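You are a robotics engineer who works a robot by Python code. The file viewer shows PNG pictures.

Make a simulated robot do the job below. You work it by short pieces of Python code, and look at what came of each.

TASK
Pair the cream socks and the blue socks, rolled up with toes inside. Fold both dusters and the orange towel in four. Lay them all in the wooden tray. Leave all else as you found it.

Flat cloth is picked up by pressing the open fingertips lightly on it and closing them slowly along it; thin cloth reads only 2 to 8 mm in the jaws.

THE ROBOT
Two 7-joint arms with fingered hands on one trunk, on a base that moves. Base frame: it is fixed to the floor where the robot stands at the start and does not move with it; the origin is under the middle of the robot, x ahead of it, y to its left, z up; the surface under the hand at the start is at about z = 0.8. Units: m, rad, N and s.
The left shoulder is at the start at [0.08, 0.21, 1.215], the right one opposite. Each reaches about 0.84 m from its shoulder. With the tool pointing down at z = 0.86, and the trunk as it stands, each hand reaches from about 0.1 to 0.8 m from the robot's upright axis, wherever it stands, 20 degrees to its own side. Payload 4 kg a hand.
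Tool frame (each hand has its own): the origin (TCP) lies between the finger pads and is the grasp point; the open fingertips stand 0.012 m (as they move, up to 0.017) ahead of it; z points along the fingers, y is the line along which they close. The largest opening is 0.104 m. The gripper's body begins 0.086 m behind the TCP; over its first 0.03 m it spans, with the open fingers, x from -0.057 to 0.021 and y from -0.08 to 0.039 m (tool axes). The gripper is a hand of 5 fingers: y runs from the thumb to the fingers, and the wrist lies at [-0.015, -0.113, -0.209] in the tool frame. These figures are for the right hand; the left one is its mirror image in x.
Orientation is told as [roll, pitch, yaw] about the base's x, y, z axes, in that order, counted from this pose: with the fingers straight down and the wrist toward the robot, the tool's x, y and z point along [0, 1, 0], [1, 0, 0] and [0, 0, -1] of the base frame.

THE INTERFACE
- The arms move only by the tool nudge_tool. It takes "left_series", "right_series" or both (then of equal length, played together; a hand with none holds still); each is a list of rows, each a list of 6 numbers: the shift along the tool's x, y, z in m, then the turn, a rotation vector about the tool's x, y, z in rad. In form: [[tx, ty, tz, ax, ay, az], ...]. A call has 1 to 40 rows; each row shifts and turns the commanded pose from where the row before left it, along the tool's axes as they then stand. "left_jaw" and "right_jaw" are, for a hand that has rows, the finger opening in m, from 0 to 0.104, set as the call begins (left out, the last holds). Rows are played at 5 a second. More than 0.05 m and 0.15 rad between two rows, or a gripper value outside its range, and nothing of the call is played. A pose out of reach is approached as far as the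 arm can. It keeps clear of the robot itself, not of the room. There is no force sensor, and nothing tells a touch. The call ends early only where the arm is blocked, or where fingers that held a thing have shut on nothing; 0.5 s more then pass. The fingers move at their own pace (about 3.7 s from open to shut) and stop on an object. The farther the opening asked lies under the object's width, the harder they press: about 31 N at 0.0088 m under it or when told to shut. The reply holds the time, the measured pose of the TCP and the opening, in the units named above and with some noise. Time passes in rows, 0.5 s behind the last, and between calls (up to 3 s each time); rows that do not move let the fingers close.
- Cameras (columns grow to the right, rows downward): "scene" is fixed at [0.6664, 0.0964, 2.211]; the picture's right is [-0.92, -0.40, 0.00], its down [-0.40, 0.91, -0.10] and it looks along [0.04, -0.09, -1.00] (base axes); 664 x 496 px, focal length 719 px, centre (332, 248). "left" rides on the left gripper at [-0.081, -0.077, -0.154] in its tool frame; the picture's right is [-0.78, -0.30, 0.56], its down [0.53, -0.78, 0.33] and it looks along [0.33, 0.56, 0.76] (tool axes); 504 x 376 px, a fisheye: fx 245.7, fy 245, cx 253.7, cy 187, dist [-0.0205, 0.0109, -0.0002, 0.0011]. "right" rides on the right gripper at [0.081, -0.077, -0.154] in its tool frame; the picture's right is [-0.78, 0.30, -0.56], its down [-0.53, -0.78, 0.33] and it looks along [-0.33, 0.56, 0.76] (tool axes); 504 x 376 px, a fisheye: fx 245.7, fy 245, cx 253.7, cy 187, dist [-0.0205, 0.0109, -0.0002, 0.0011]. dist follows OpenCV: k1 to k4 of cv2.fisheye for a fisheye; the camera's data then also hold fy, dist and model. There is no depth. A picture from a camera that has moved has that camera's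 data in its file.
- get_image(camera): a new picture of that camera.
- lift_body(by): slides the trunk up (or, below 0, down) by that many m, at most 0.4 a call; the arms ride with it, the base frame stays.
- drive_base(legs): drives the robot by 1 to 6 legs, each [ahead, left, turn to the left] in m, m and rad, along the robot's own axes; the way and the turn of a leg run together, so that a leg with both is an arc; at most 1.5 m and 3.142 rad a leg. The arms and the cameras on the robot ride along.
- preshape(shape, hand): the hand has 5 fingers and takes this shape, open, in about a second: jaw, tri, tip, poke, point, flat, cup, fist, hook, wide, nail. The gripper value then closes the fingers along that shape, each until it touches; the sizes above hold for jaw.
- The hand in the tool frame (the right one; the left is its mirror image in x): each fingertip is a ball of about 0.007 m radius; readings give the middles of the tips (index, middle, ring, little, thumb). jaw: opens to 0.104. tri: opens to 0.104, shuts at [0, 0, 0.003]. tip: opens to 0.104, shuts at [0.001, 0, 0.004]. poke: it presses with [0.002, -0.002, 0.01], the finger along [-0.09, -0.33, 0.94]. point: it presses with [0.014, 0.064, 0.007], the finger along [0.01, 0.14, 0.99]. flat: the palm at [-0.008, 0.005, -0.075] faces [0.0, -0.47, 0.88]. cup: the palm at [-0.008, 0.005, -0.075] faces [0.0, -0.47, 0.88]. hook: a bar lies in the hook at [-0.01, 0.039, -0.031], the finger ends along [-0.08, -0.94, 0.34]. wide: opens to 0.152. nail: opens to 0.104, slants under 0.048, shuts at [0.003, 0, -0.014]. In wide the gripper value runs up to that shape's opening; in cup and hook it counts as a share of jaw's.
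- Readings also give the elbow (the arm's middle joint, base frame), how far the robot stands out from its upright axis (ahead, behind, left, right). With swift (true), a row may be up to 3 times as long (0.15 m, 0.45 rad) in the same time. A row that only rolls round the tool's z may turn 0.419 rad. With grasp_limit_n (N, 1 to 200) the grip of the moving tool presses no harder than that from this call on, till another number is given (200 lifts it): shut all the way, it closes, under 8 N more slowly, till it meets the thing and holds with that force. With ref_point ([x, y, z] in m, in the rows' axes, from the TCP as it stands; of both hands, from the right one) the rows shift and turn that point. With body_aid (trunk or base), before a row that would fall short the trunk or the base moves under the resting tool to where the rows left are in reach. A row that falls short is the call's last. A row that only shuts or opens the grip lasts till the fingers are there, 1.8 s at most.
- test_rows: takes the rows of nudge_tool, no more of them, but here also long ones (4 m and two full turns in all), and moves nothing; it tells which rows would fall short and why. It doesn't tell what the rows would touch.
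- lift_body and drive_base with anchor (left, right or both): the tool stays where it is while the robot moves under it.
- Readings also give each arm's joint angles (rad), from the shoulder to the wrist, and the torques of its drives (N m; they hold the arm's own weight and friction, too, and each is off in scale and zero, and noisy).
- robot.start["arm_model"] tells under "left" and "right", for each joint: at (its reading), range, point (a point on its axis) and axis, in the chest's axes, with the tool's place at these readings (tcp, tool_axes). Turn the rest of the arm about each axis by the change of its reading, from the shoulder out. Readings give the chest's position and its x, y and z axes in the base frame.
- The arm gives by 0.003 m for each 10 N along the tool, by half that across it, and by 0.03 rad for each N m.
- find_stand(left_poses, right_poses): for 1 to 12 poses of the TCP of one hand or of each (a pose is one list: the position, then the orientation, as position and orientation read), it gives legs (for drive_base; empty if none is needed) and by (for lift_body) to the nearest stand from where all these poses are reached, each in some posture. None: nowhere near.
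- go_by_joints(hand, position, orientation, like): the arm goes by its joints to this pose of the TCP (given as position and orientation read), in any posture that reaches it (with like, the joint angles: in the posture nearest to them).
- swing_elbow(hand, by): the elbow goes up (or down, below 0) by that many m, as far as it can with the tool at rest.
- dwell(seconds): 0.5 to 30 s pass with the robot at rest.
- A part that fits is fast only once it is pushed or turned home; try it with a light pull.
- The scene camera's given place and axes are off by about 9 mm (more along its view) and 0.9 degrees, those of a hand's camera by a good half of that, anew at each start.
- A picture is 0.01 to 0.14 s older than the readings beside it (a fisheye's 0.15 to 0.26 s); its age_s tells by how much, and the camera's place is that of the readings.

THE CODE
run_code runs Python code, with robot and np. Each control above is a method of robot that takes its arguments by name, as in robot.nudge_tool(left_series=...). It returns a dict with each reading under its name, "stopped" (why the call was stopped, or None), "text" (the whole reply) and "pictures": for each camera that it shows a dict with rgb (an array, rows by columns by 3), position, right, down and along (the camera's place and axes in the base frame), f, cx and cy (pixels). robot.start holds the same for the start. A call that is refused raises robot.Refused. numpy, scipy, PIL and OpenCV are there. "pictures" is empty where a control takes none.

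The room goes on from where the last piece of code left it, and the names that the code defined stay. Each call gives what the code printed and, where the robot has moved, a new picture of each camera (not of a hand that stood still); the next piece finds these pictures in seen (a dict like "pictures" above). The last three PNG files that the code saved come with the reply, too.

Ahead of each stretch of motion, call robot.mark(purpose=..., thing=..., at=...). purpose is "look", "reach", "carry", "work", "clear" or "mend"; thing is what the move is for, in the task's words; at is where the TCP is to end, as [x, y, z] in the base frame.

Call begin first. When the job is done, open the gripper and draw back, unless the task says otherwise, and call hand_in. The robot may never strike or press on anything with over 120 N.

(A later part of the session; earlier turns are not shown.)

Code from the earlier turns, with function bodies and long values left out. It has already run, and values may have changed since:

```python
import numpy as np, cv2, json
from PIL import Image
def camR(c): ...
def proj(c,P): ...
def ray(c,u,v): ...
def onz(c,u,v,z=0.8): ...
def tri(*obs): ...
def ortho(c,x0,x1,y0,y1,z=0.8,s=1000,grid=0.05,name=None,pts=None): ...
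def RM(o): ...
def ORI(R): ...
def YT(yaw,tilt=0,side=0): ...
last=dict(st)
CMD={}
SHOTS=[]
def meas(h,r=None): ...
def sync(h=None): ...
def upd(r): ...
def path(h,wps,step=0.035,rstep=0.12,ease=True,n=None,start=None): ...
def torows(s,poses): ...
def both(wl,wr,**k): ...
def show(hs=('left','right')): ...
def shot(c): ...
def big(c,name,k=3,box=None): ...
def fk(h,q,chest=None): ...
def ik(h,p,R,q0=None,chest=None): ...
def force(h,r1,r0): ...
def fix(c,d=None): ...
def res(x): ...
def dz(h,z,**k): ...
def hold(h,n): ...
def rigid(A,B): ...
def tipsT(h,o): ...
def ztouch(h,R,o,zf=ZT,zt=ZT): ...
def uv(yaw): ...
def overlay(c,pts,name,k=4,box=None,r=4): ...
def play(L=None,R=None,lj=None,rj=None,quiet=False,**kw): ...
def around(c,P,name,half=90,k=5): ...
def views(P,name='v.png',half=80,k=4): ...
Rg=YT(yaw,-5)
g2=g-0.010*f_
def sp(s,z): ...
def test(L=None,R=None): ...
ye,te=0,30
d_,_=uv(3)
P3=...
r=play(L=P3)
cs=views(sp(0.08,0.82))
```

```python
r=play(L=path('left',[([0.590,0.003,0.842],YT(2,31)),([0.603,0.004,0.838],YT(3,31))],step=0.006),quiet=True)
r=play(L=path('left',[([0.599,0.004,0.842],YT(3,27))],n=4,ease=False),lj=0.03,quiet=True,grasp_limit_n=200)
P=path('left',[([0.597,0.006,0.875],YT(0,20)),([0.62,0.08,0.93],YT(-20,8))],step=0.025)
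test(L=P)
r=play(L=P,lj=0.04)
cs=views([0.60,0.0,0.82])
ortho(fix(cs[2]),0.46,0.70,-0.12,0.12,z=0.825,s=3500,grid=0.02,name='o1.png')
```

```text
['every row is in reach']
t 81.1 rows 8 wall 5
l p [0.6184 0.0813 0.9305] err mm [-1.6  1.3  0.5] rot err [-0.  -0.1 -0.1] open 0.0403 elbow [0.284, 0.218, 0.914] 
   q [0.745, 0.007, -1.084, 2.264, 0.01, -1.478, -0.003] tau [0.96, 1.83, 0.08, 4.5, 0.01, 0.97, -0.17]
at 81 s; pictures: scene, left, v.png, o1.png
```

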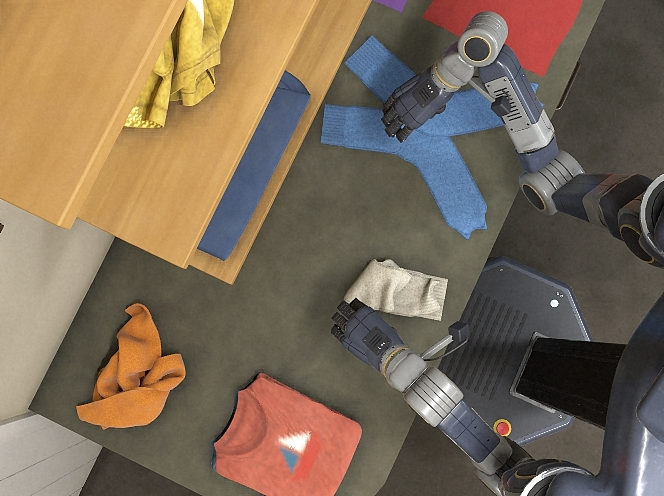

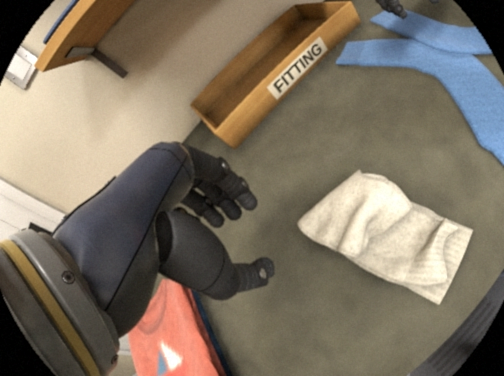

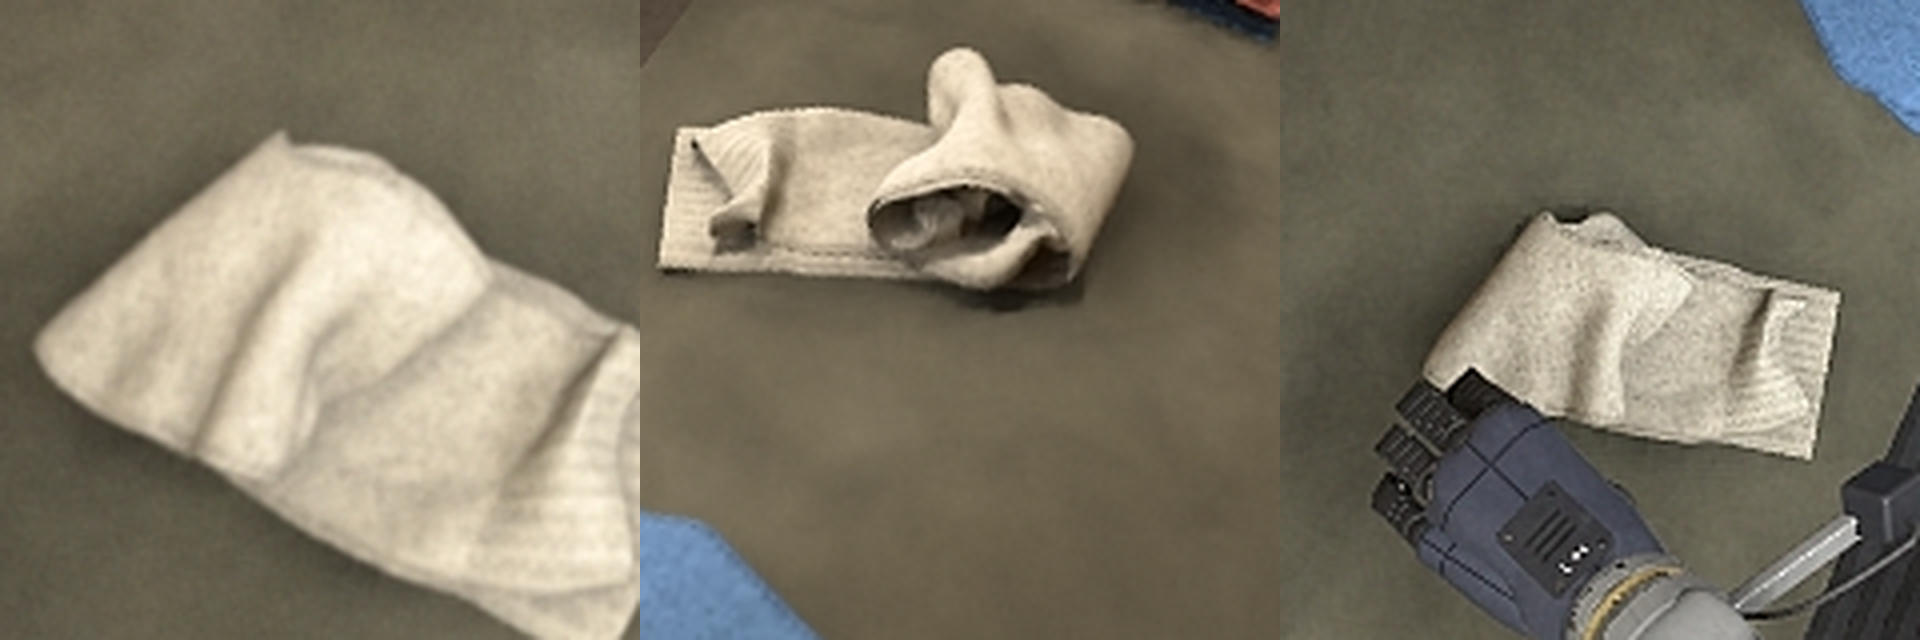

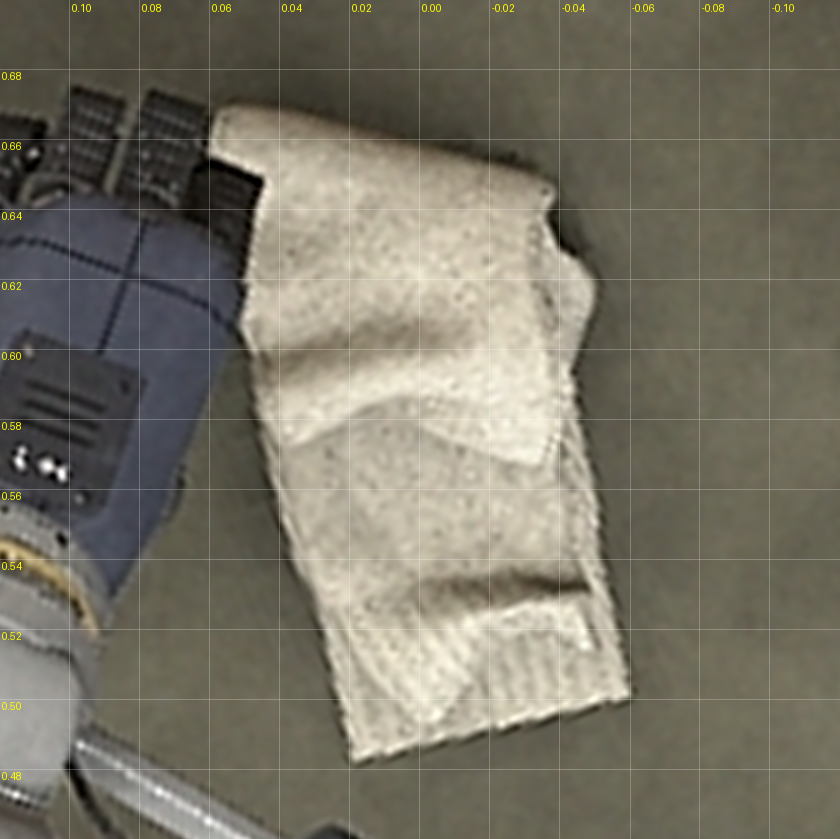

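```python
E=np.array([0.661,0.010]); yaw=-10; f_,v_=uv(yaw)
g=E-0.012*f_+0.005*v_; Rg=YT(yaw,-3)
a,b=both([([0.62,0.27,0.93],YT(-58))],[([0.665,-0.12,0.905],YT(18)),([*(g+0.002*f_),0.872],Rg)],step=0.04)
P1=path('right',[([*g,0.821],Rg)],step=0.012,start=b[-1])
g2=g-0.010*f_
P2=path('right',[([*g2,0.821],Rg)],n=6,ease=False,start=P1[-1])
d_,_=uv(10); g3=g2+0.10*uv(8)[0]
P3=path('right',[([*(g2+0.012*d_),0.828],Rg),(sp(0.0,0.838),YT(-8,0),0.022),(sp(0.014,0.866),YT(-4,12)),(sp(0.05,0.88),YT(4,24)),(sp(0.088,0.875),YT(12,34)),(sp(0.115,0.856),YT(18,42))],step=0.015,rstep=0.08,start=P2[-1])
print(len(b),len(P1),len(P2),len(P3)); test(a,b); test(R=b[::2][:0]+[b[len(b)//2],b[-1],P1[-1]]+P3)
```

```text
13 7 6 18
['every row is in reach']
['right hand would fall short: row 7, 8, 9, 10, 11 (row 7: the arm would meet the other arm; short by 0.019 m and 0.017 rad; another posture of the arm reaches the last pose; with body_aid the robot looks for a place from which the rows are in reach)']
at 81 s; pictures: scene
```

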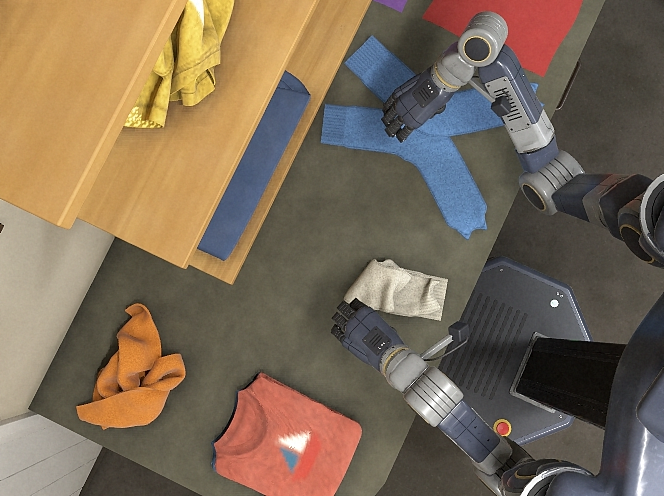

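```python
robot.mark(purpose='reach',thing='cream sock roll',at=[*g,0.821])
r=play(a,b,lj=0.04,rj=0.038)
test(R=P1+P2+P3)
r=play(R=P1,quiet=True)
r=play(R=P2,rj=0,grasp_limit_n=10)
print(r['right_fingertips'])
cs=views([*g,0.82])
```

```text
t 84.7 rows 13 wall 3
l p [0.618  0.2713 0.9307] err mm [-2.   1.3  0.7] rot err [0.1 0.1 0. ] open 0.0403 elbow [0.343, 0.337, 0.946] 
   q [1.148, 0.508, -0.745, 1.876, 1.059, -1.89, -0.908] tau [0.26, 7.0, 1.47, 3.83, 0.65, 0.5, -0.13]
r p [0.6517 0.0161 0.8725] err mm [-0.3 -0.6  0.5] rot err [ 0.1 -0.  -0. ] open 0.0389 elbow [0.39, -0.184, 0.929] 
   q [-0.379, 0.374, -0.459, 1.731, -0.335, -1.724, 0.901] tau [-0.2, 8.68, 0.23, 5.82, -0.68, 0.55, -0.12]
['every row is in reach']
t 88.1 rows 6 wall 22
r p [0.6401 0.018  0.8231] err mm [-0.1 -0.7  2.1] rot err [ 0.1 -0.   0.1] open 0.0 elbow [0.361, -0.196, 0.921] 
   q [-0.38, 0.265, -0.475, 1.672, -0.38, -1.58, 0.965] tau [-0.52, 5.47, -0.19, 4.26, -0.25, -0.2, -0.13]
[[0.0058, 0.0058, 0.0042], [-0.0113, 0.0053, 0.0048], [-0.0279, 0.0032, 0.0013], [-0.0434, 0.0059, -0.0118], [0.0002, -0.0151, 0.0047]]
at 88 s; pictures: scene, right, left, v.png
```

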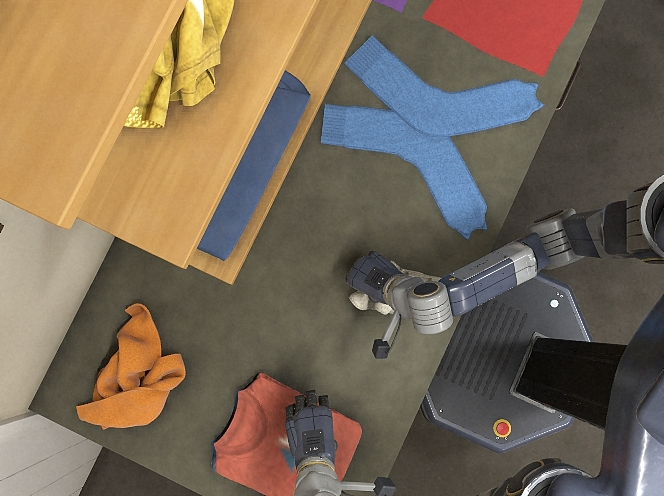

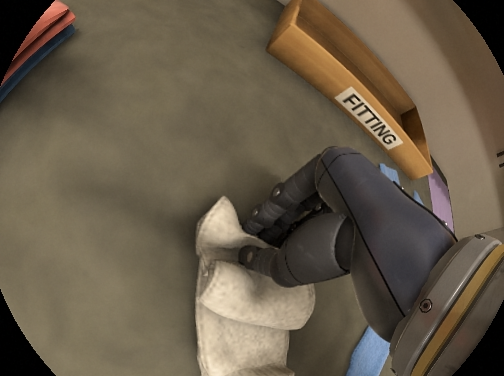

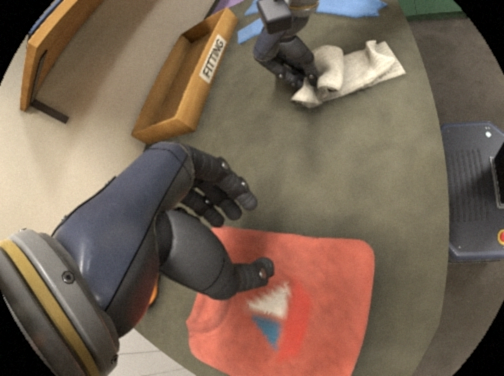

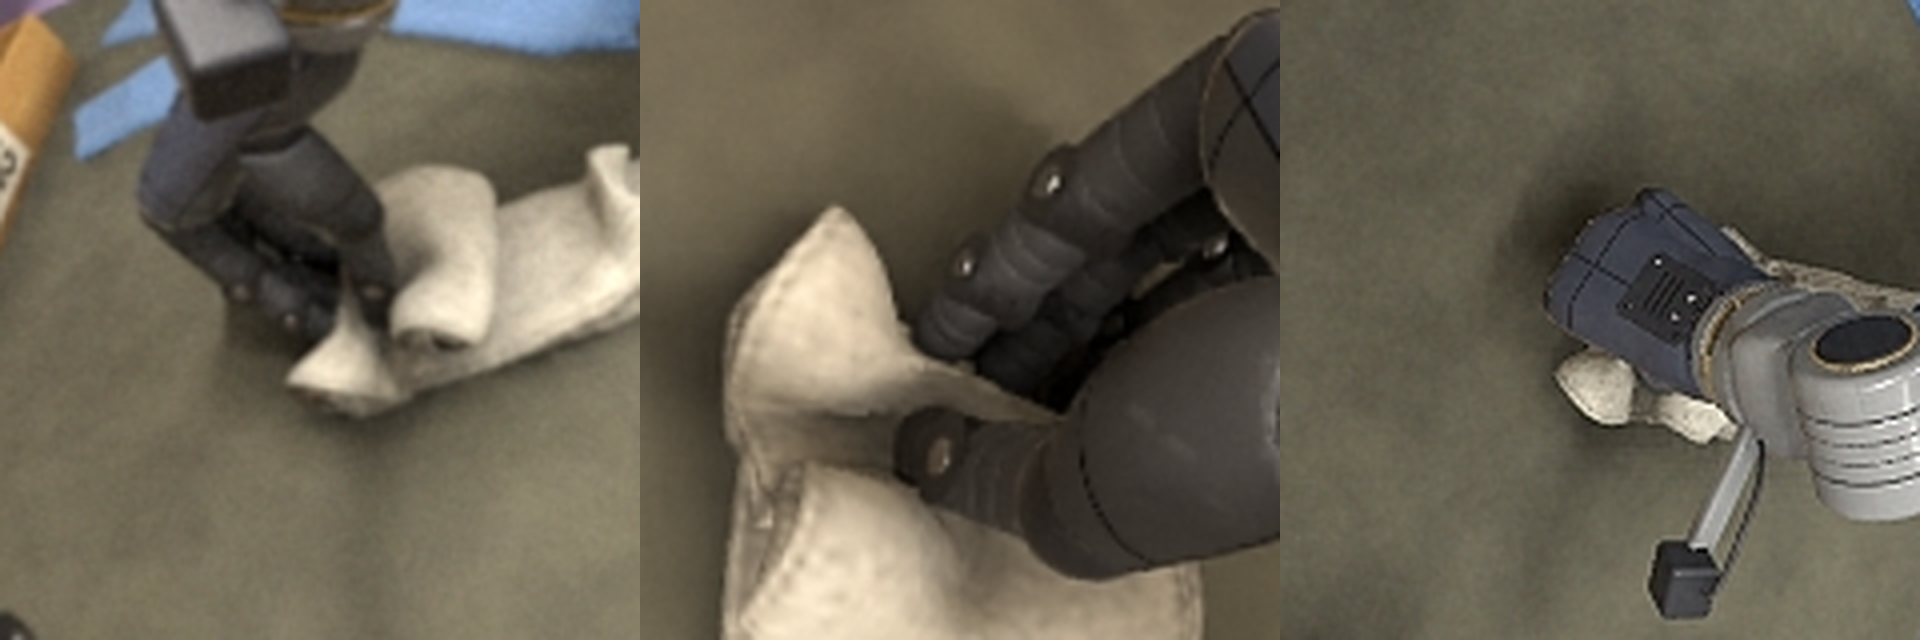

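```python
robot.mark(purpose='work',thing='cream socks: roll up',at=sp(0.11,0.85))
r=play(R=P3)
print(r['right_fingertips'])
cs=views(sp(0.08,0.82))
ortho(fix(cs[2]),0.52,0.76,-0.10,0.14,z=0.825,s=3500,grid=0.02,name='o1.png')
```

```text
t 92.3 rows 18 wall 56
r p [0.6252 0.0122 0.8554] err mm [-0.8 -0.5 -0.6] rot err [-0.1 -0.   0.1] open 0.0 elbow [0.166, -0.24, 0.947] 
   q [-0.152, -0.415, -0.468, 1.838, -1.445, -0.297, 1.304] tau [0.0, 0.13, -1.27, 7.69, -0.49, 0.18, 0.0]
[[0.0064, 0.0059, 0.0055], [-0.0113, 0.0053, 0.0048], [-0.028, 0.0007, 0.0], [-0.043, 0.002, -0.0123], [0.0016, -0.012, 0.0039]]
at 92 s; pictures: scene, right, v.png, o1.png
```

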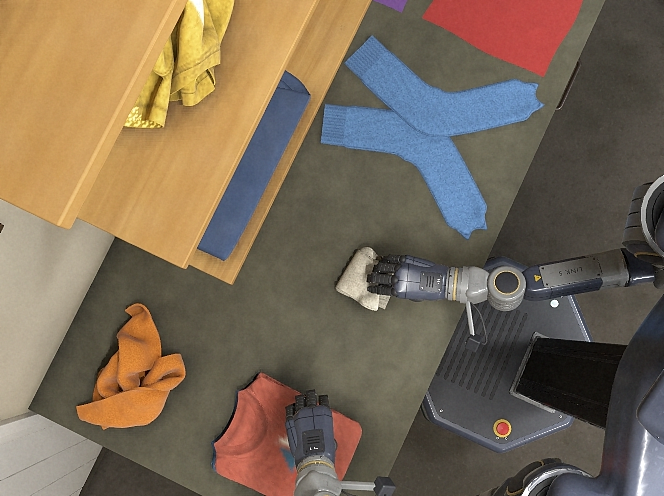

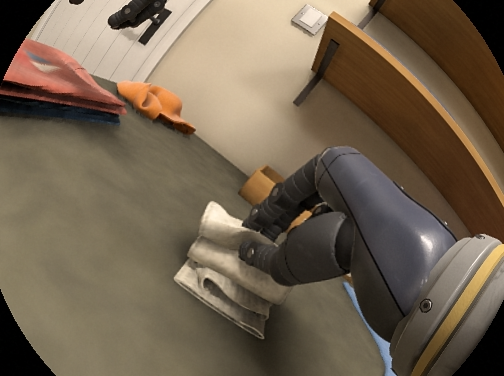

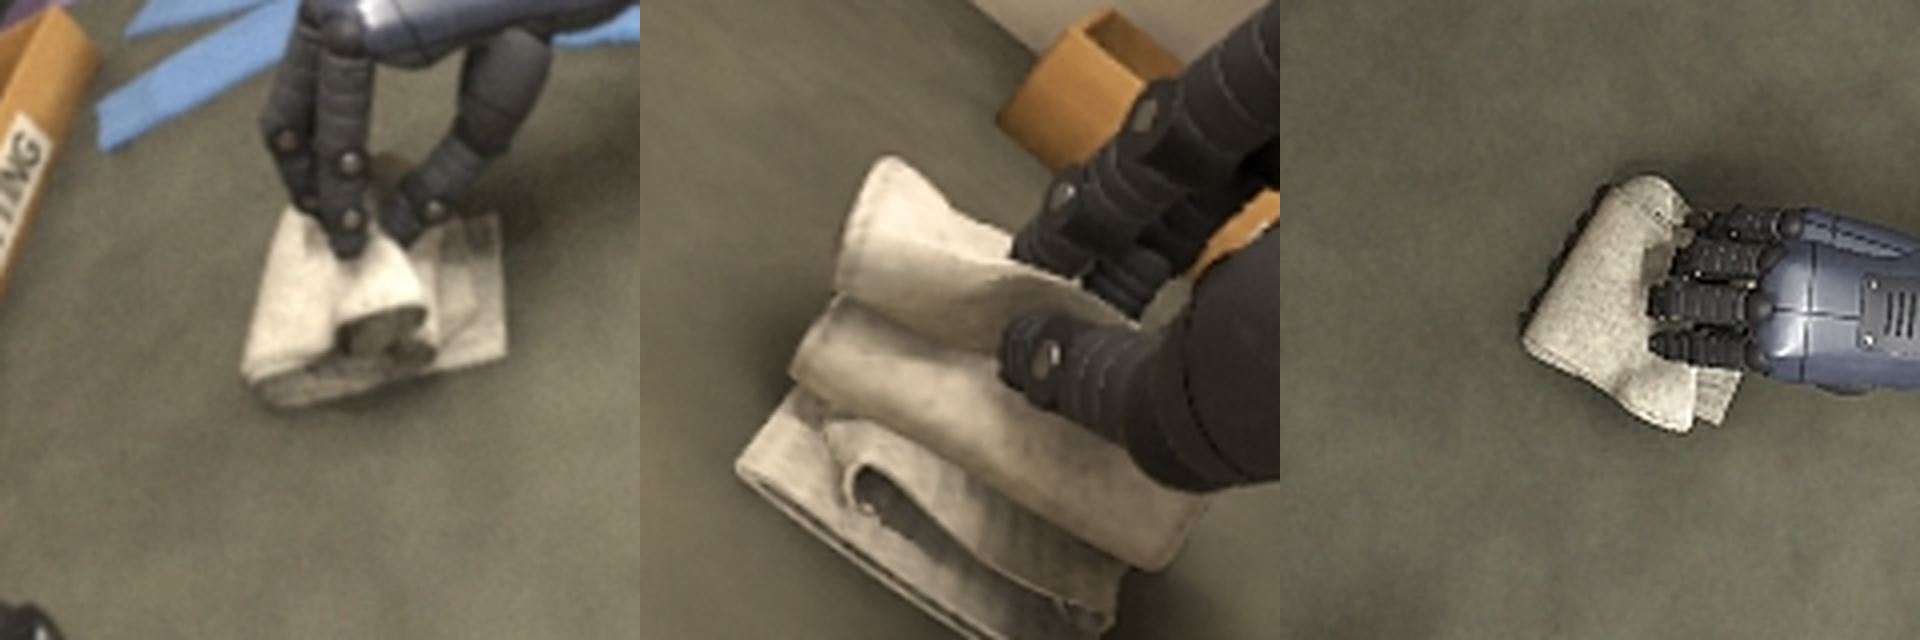

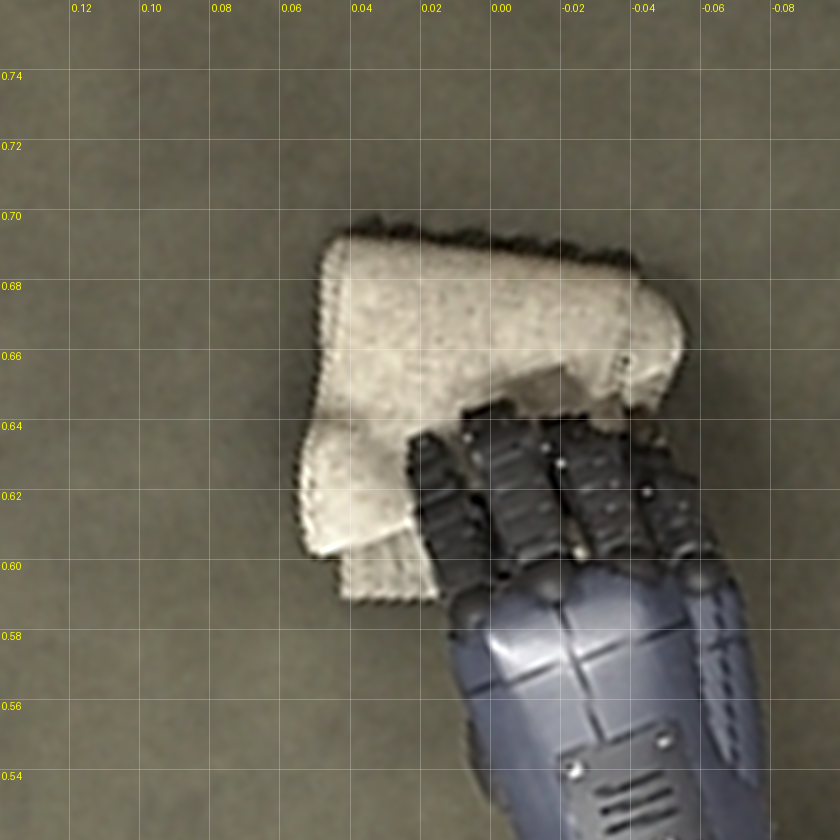

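```python
def avg(c,n=6):
    ps=[shot(c) for i in range(n)]; del SHOTS[-n+1:]
    p=dict(ps[0]); p['rgb']=np.mean([q['rgb'] for q in ps],0).round().astype(np.uint8); return p
def sharp(im,a=1.2,r=8):
    x=np.array(im).astype(np.float32); b=cv2.GaussianBlur(x,(0,0),r); return Image.fromarray(np.clip(x+a*(x-b),0,255).astype(np.uint8))
c=avg('left'); sharp(around(c,[0.64,0.04,0.825],None,45,10),1.5,12).save('l.png')
around(cs[1],[0.63,0.0,0.825],'r.png',90,5)
```

```text
at 96 s; pictures: l.png, r.png
```

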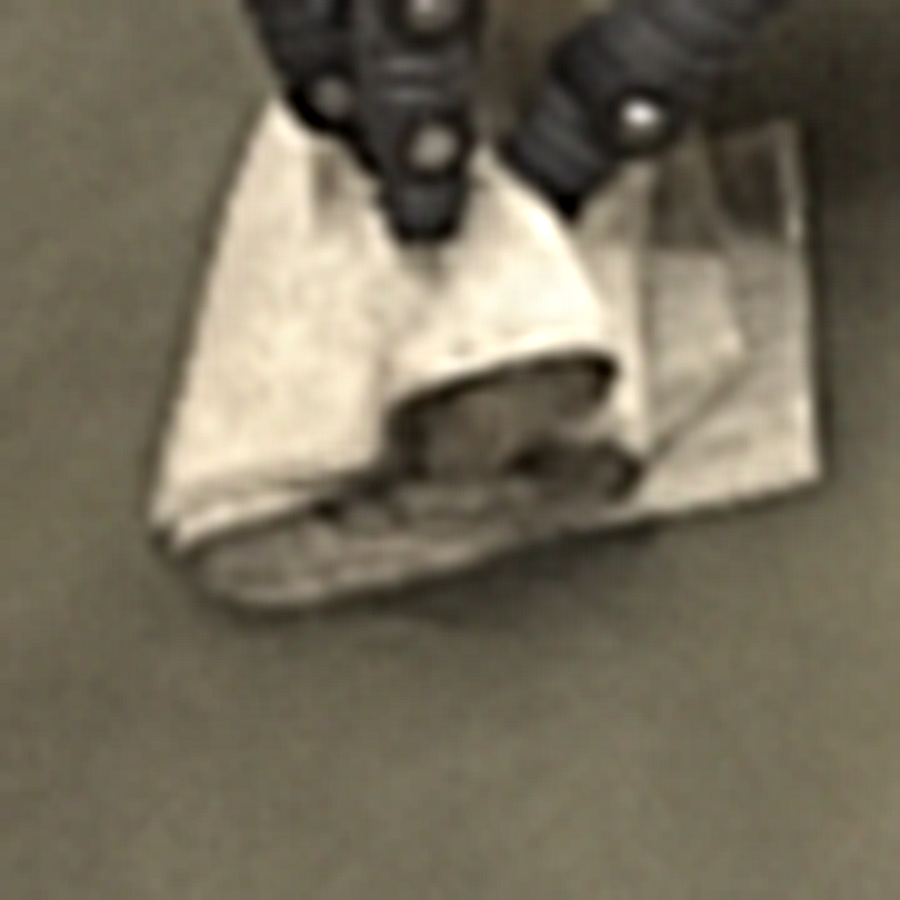

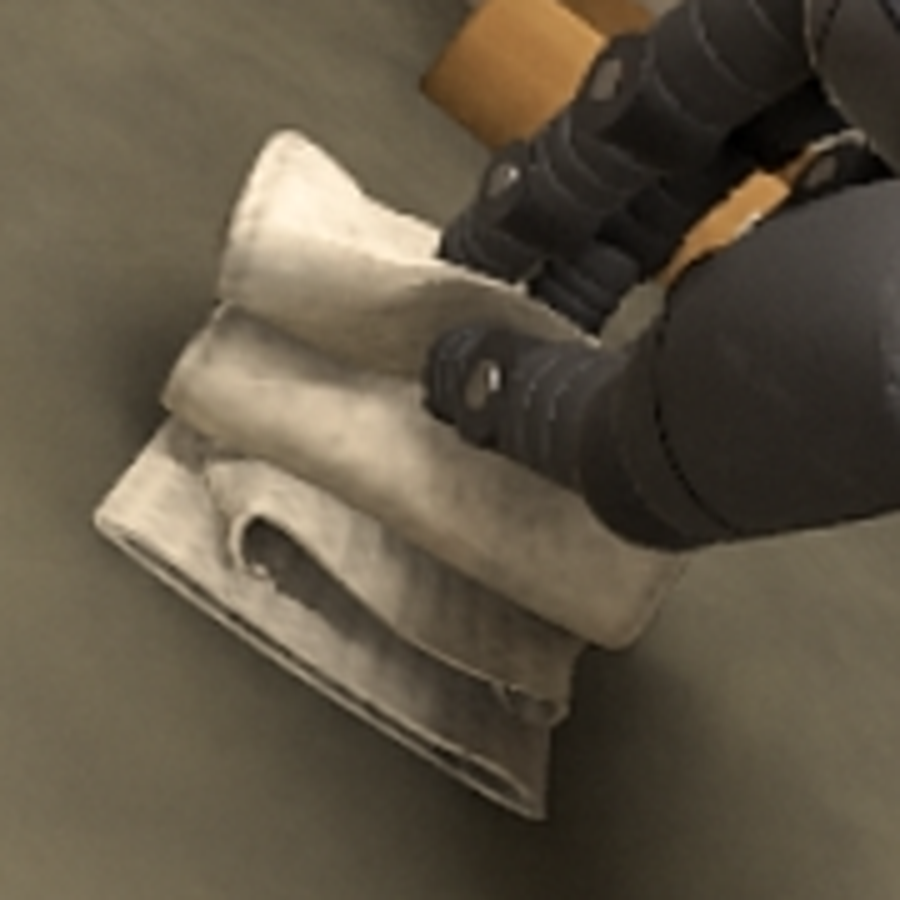

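```python
r=play(R=path('right',[([0.628,0.008,0.846],YT(12,42)),([0.636,0.006,0.841],YT(8,42))],step=0.006),quiet=True)
r=play(R=path('right',[([0.634,0.006,0.850],YT(6,34))],n=4,ease=False),rj=0.104,quiet=True,grasp_limit_n=200)
P=path('right',[([0.635,0.006,0.875],YT(3,20)),([0.638,0.006,0.885],YT(0,0))],step=0.02)
r=play(R=P,rj=0.104)
cs=views([0.64,0.0,0.82])
ortho(fix(cs[1]),0.52,0.76,-0.12,0.12,z=0.82,s=3500,grid=0.02,name='o1.png')
```

```text
t 102.7 rows 8 wall 11
r p [0.6374 0.0056 0.8859] err mm [-0.6 -0.4  0.9] rot err [-0.   0.2  0.2] open 0.1012 elbow [0.387, -0.219, 0.927] 
   q [-0.066, 0.337, -0.792, 1.881, -0.244, -1.686, 0.796] tau [0.05, 7.36, 0.7, 6.14, -0.52, 0.63, -0.1]
at 103 s; pictures: scene, right, v.png, o1.png
```

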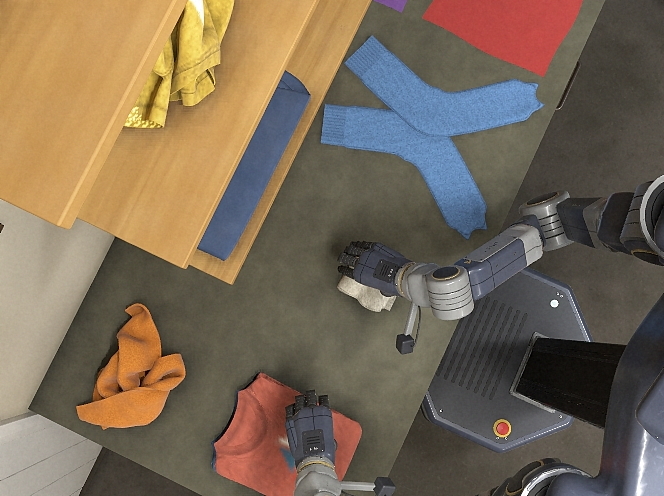

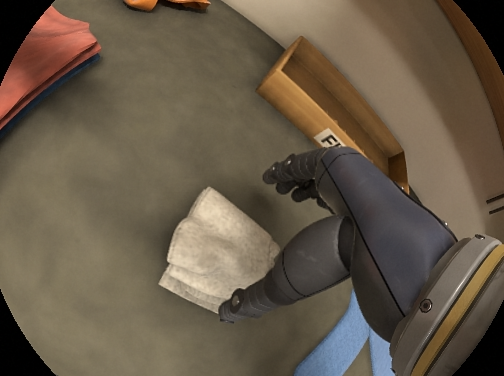

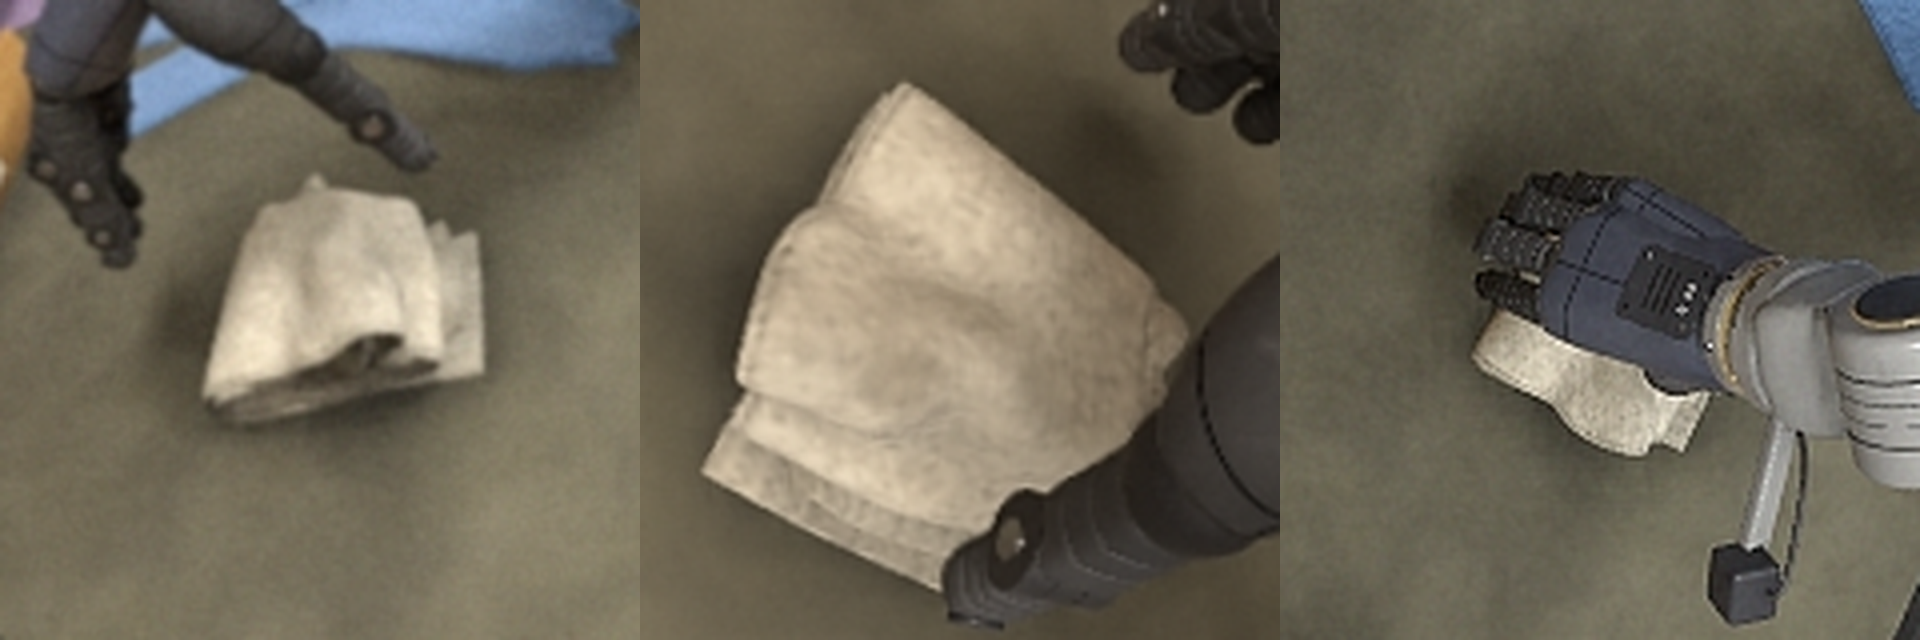

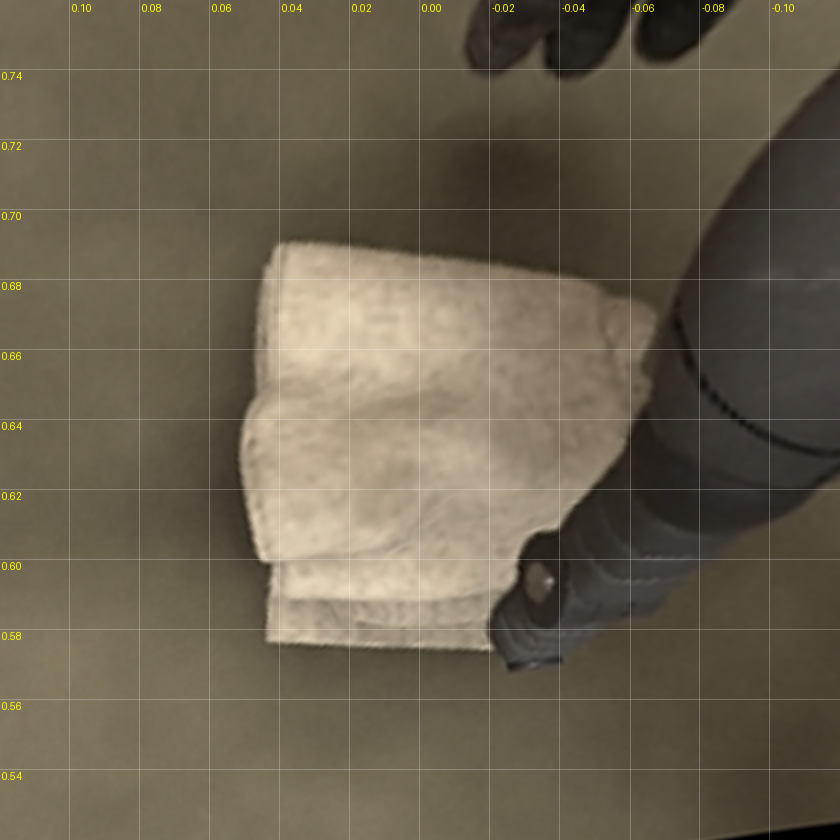

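```python
def bythumb(h,T,yaw,o,zf):
    "TCP pose with thumb-tip centre at T, opening o, finger-tip centres at height zf"
    tilt=np.degrees(np.arcsin(np.clip((zf-T[2]+0.001)/(o+0.014),-0.6,0.6))); R=YT(yaw,tilt)
    return np.array(T)-R@tipsT(h,o)[2],R
robot.mark(purpose='mend',thing='cream sock roll: tighten',at=[0.625,0.006,0.815])
Th=np.array([0.583,0.006,0.8095])
p,R=bythumb('right',Th,0,0.006,0.8195); print(p,ORI(R))
P=path('right',[([0.60,0.006,0.865],YT(0,24)),([0.592,0.006,0.845],R)],n=16)
test(R=P+path('right',[(p,R)],step=0.008,start=P[-1]))
r=play(R=P,rj=0.012,quiet=True)
r=play(R=path('right',[(p,R)],step=0.008),rj=0.006)
print(r['right_fingertips'])
cs=views([0.62,0.0,0.82])
```

```text
[0.58970165 0.006      0.81750549] [ 0.         -0.58236424  0.        ]
['every row is in reach']
t 108.0 rows 6 wall 34
r p [0.5888 0.0055 0.8188] err mm [-0.9 -0.5  1.3] rot err [-0.2 -0.2 -0.2] open 0.0047 elbow [0.184, -0.239, 0.939] 
   q [-0.131, -0.36, -0.768, 1.74, -1.457, -0.901, 1.412] tau [-0.44, -0.44, -1.93, 5.83, -0.52, 0.19, -0.1]
[[0.0065, 0.0084, 0.0031], [-0.0119, 0.0069, 0.0031], [-0.0267, 0.0051, 0.0012], [-0.0418, 0.0075, -0.0125], [-0.0002, -0.0043, 0.0005]]
at 108 s; pictures: scene, right, v.png
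```

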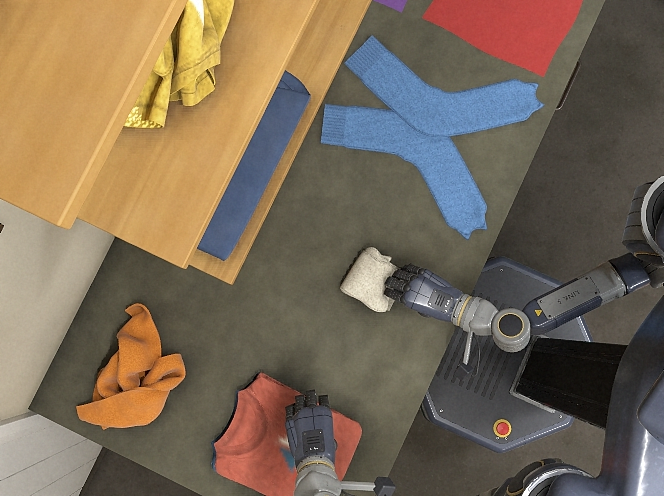

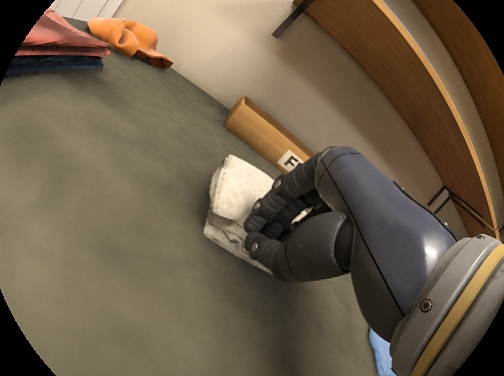

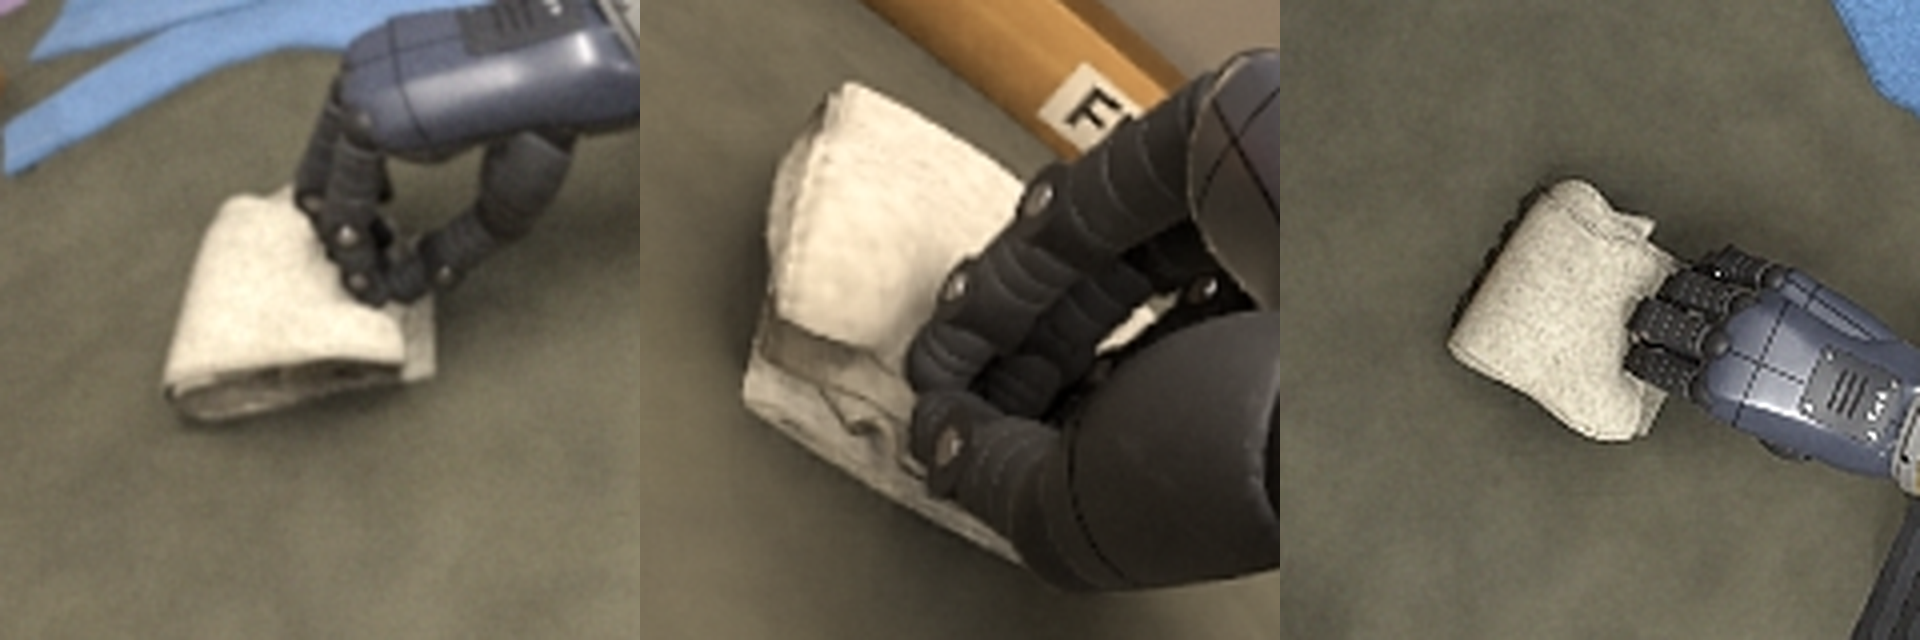

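```python
Th=np.array([0.584,0.006,0.809])
P=[bythumb('right',Th,0,o,zf) for o,zf in zip(np.linspace(0.011,0.04,6),[0.8185,0.818,0.8175,0.817,0.8165,0.8165])]
print([np.degrees(ORI(R)[1]).round() for p,R in P])
r=play(R=P,rj=0.04)
print(r['right_fingertips'])
cs=views([0.63,0.0,0.82])
```

```text
[np.float64(-25.0), np.float64(-19.0), np.float64(-15.0), np.float64(-12.0), np.float64(-10.0), np.float64(-9.0)]
t 112.8 rows 6 wall 121
r p [0.61   0.0057 0.82  ] err mm [-0.2 -0.3  3.8] rot err [ 0.1 -0.2  0. ] open 0.0403 elbow [0.274, -0.225, 0.916] 
   q [0.035, -0.045, -0.895, 1.847, -0.637, -1.271, 0.866] tau [0.13, 0.55, -1.04, 3.66, 0.08, -0.45, -0.23]
[[0.0061, 0.0313, 0.0051], [-0.0116, 0.0291, 0.0045], [-0.0272, 0.0297, 0.0001], [-0.0433, 0.0295, -0.0129], [-0.0001, -0.0303, 0.0032]]
at 113 s; pictures: scene, right, v.png
```

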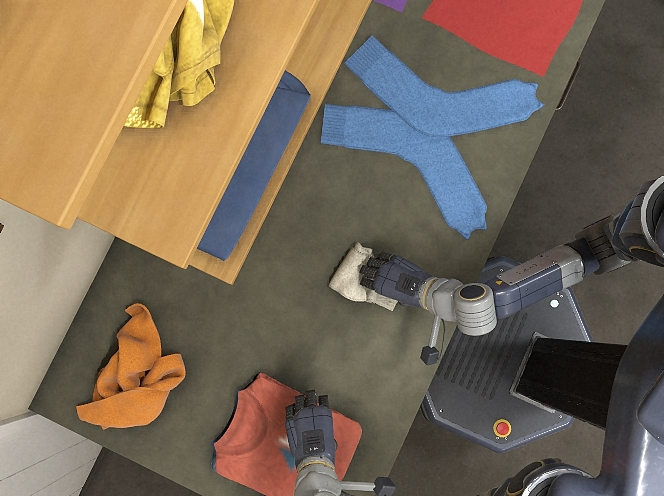

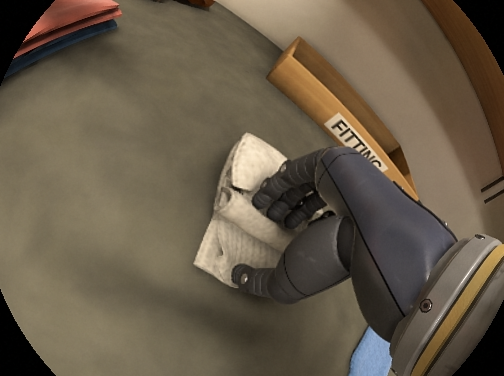

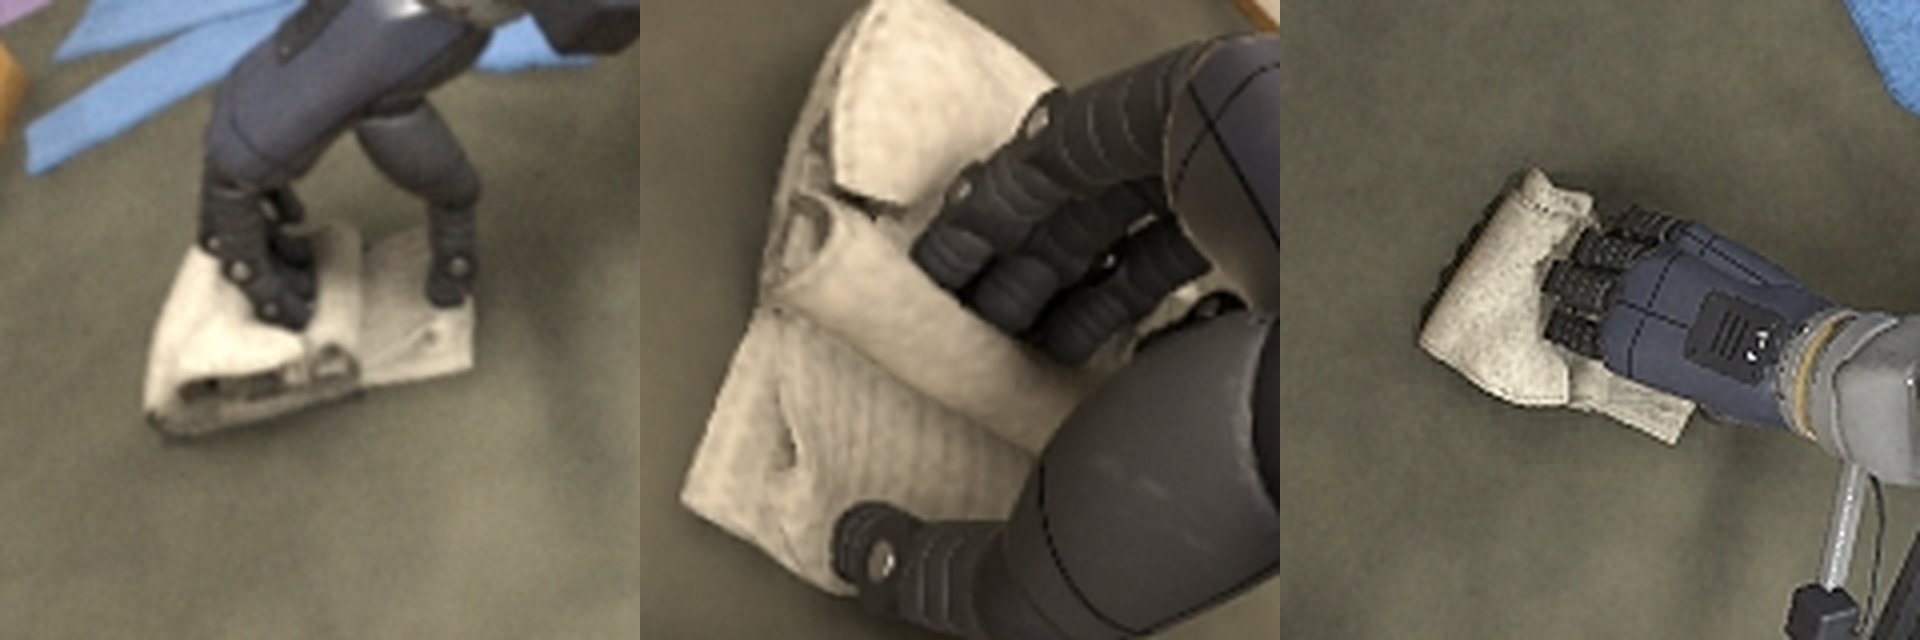

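```python
ortho(fix(cs[1]),0.54,0.74,-0.10,0.10,z=0.81,s=4000,grid=0.02,name='o1.png')
ortho(fix(cs[2]),0.54,0.74,-0.10,0.10,z=0.815,s=4000,grid=0.02,name='o2.png')
p,R=meas('right'); print((p+np.array(last['right_fingertips'])@R.T).round(4))
```

```text
[[ 0.6417  0.0118  0.82  ]
 [ 0.6394 -0.0059  0.8202]
 [ 0.6393 -0.0215  0.8246]
 [ 0.6371 -0.0376  0.8374]
 [ 0.5806  0.0056  0.812 ]]
at 113 s; pictures: o1.png, o2.png
```

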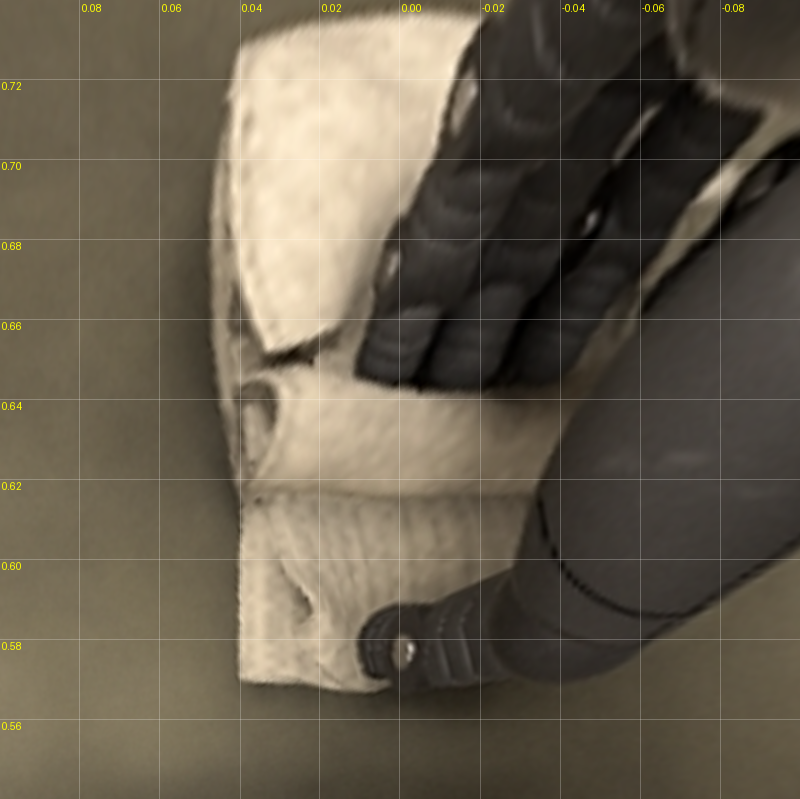

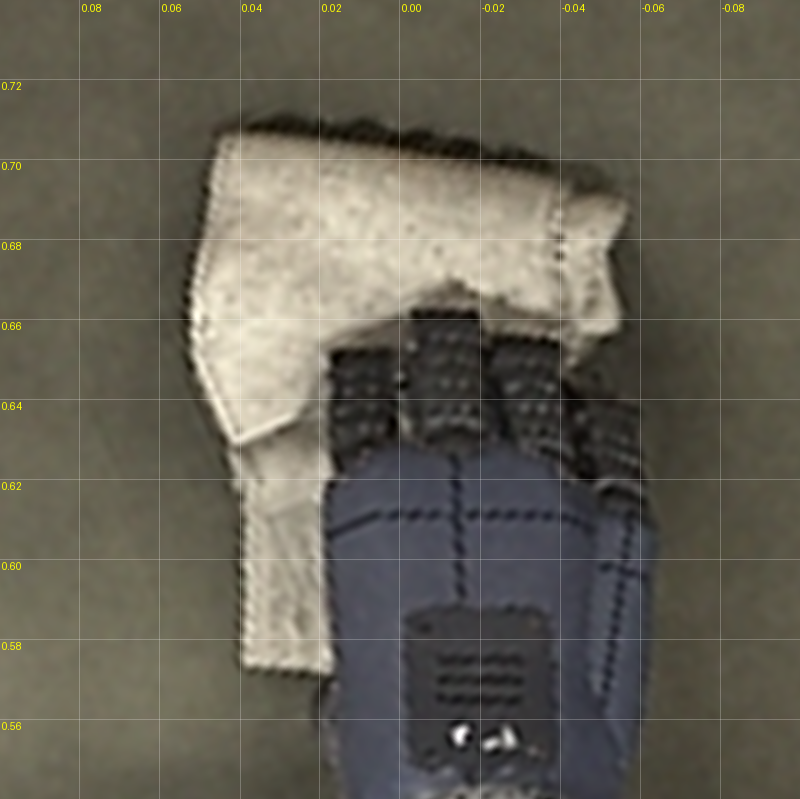

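```python
def tipsT(h,o):
    sx=1 if h=='right' else -1; y=o/2+0.007
    return np.array([[0.006*sx,y,0.004],[-0.011*sx,y,0.004],[0,-y,0.003]])
r=play(R=path('right',[([0.606,0.008,0.845],YT(0,16))],n=3,ease=False),quiet=True)
r=play(R=path('right',[([0.590,0.010,0.843],YT(0,20))],n=6,ease=False),rj=0.0,quiet=True)
Th=np.array([0.583,0.010,0.809])
p,R=bythumb('right',Th,0,0.0,0.812); print(p,np.degrees(ORI(R)))
r=play(R=path('right',[(p,R)],step=0.01))
p,R=meas('right'); print((p+np.array(last['right_fingertips'])@R.T).round(4))
cs=views([0.62,0.0,0.82])
```

```text
[0.58885106 0.01       0.81387494] [  0.        -16.6015496   0.       ]
t 119.5 rows 5 wall 11
r p [0.5883 0.0099 0.8154] err mm [-0.6 -0.1  1.5] rot err [-0.2 -0.3  0.2] open 0.0 elbow [0.222, -0.227, 0.925] 
   q [-0.023, -0.22, -0.871, 1.845, -0.923, -1.105, 0.993] tau [-0.13, 0.18, -0.95, 5.72, -0.63, 0.33, -0.11]
[[ 0.5936  0.0158  0.8129]
 [ 0.5885 -0.0016  0.8126]
 [ 0.588  -0.0168  0.8159]
 [ 0.5866 -0.0333  0.8275]
 [ 0.5898  0.0068  0.8157]]
at 120 s; pictures: scene, right, v.png
```

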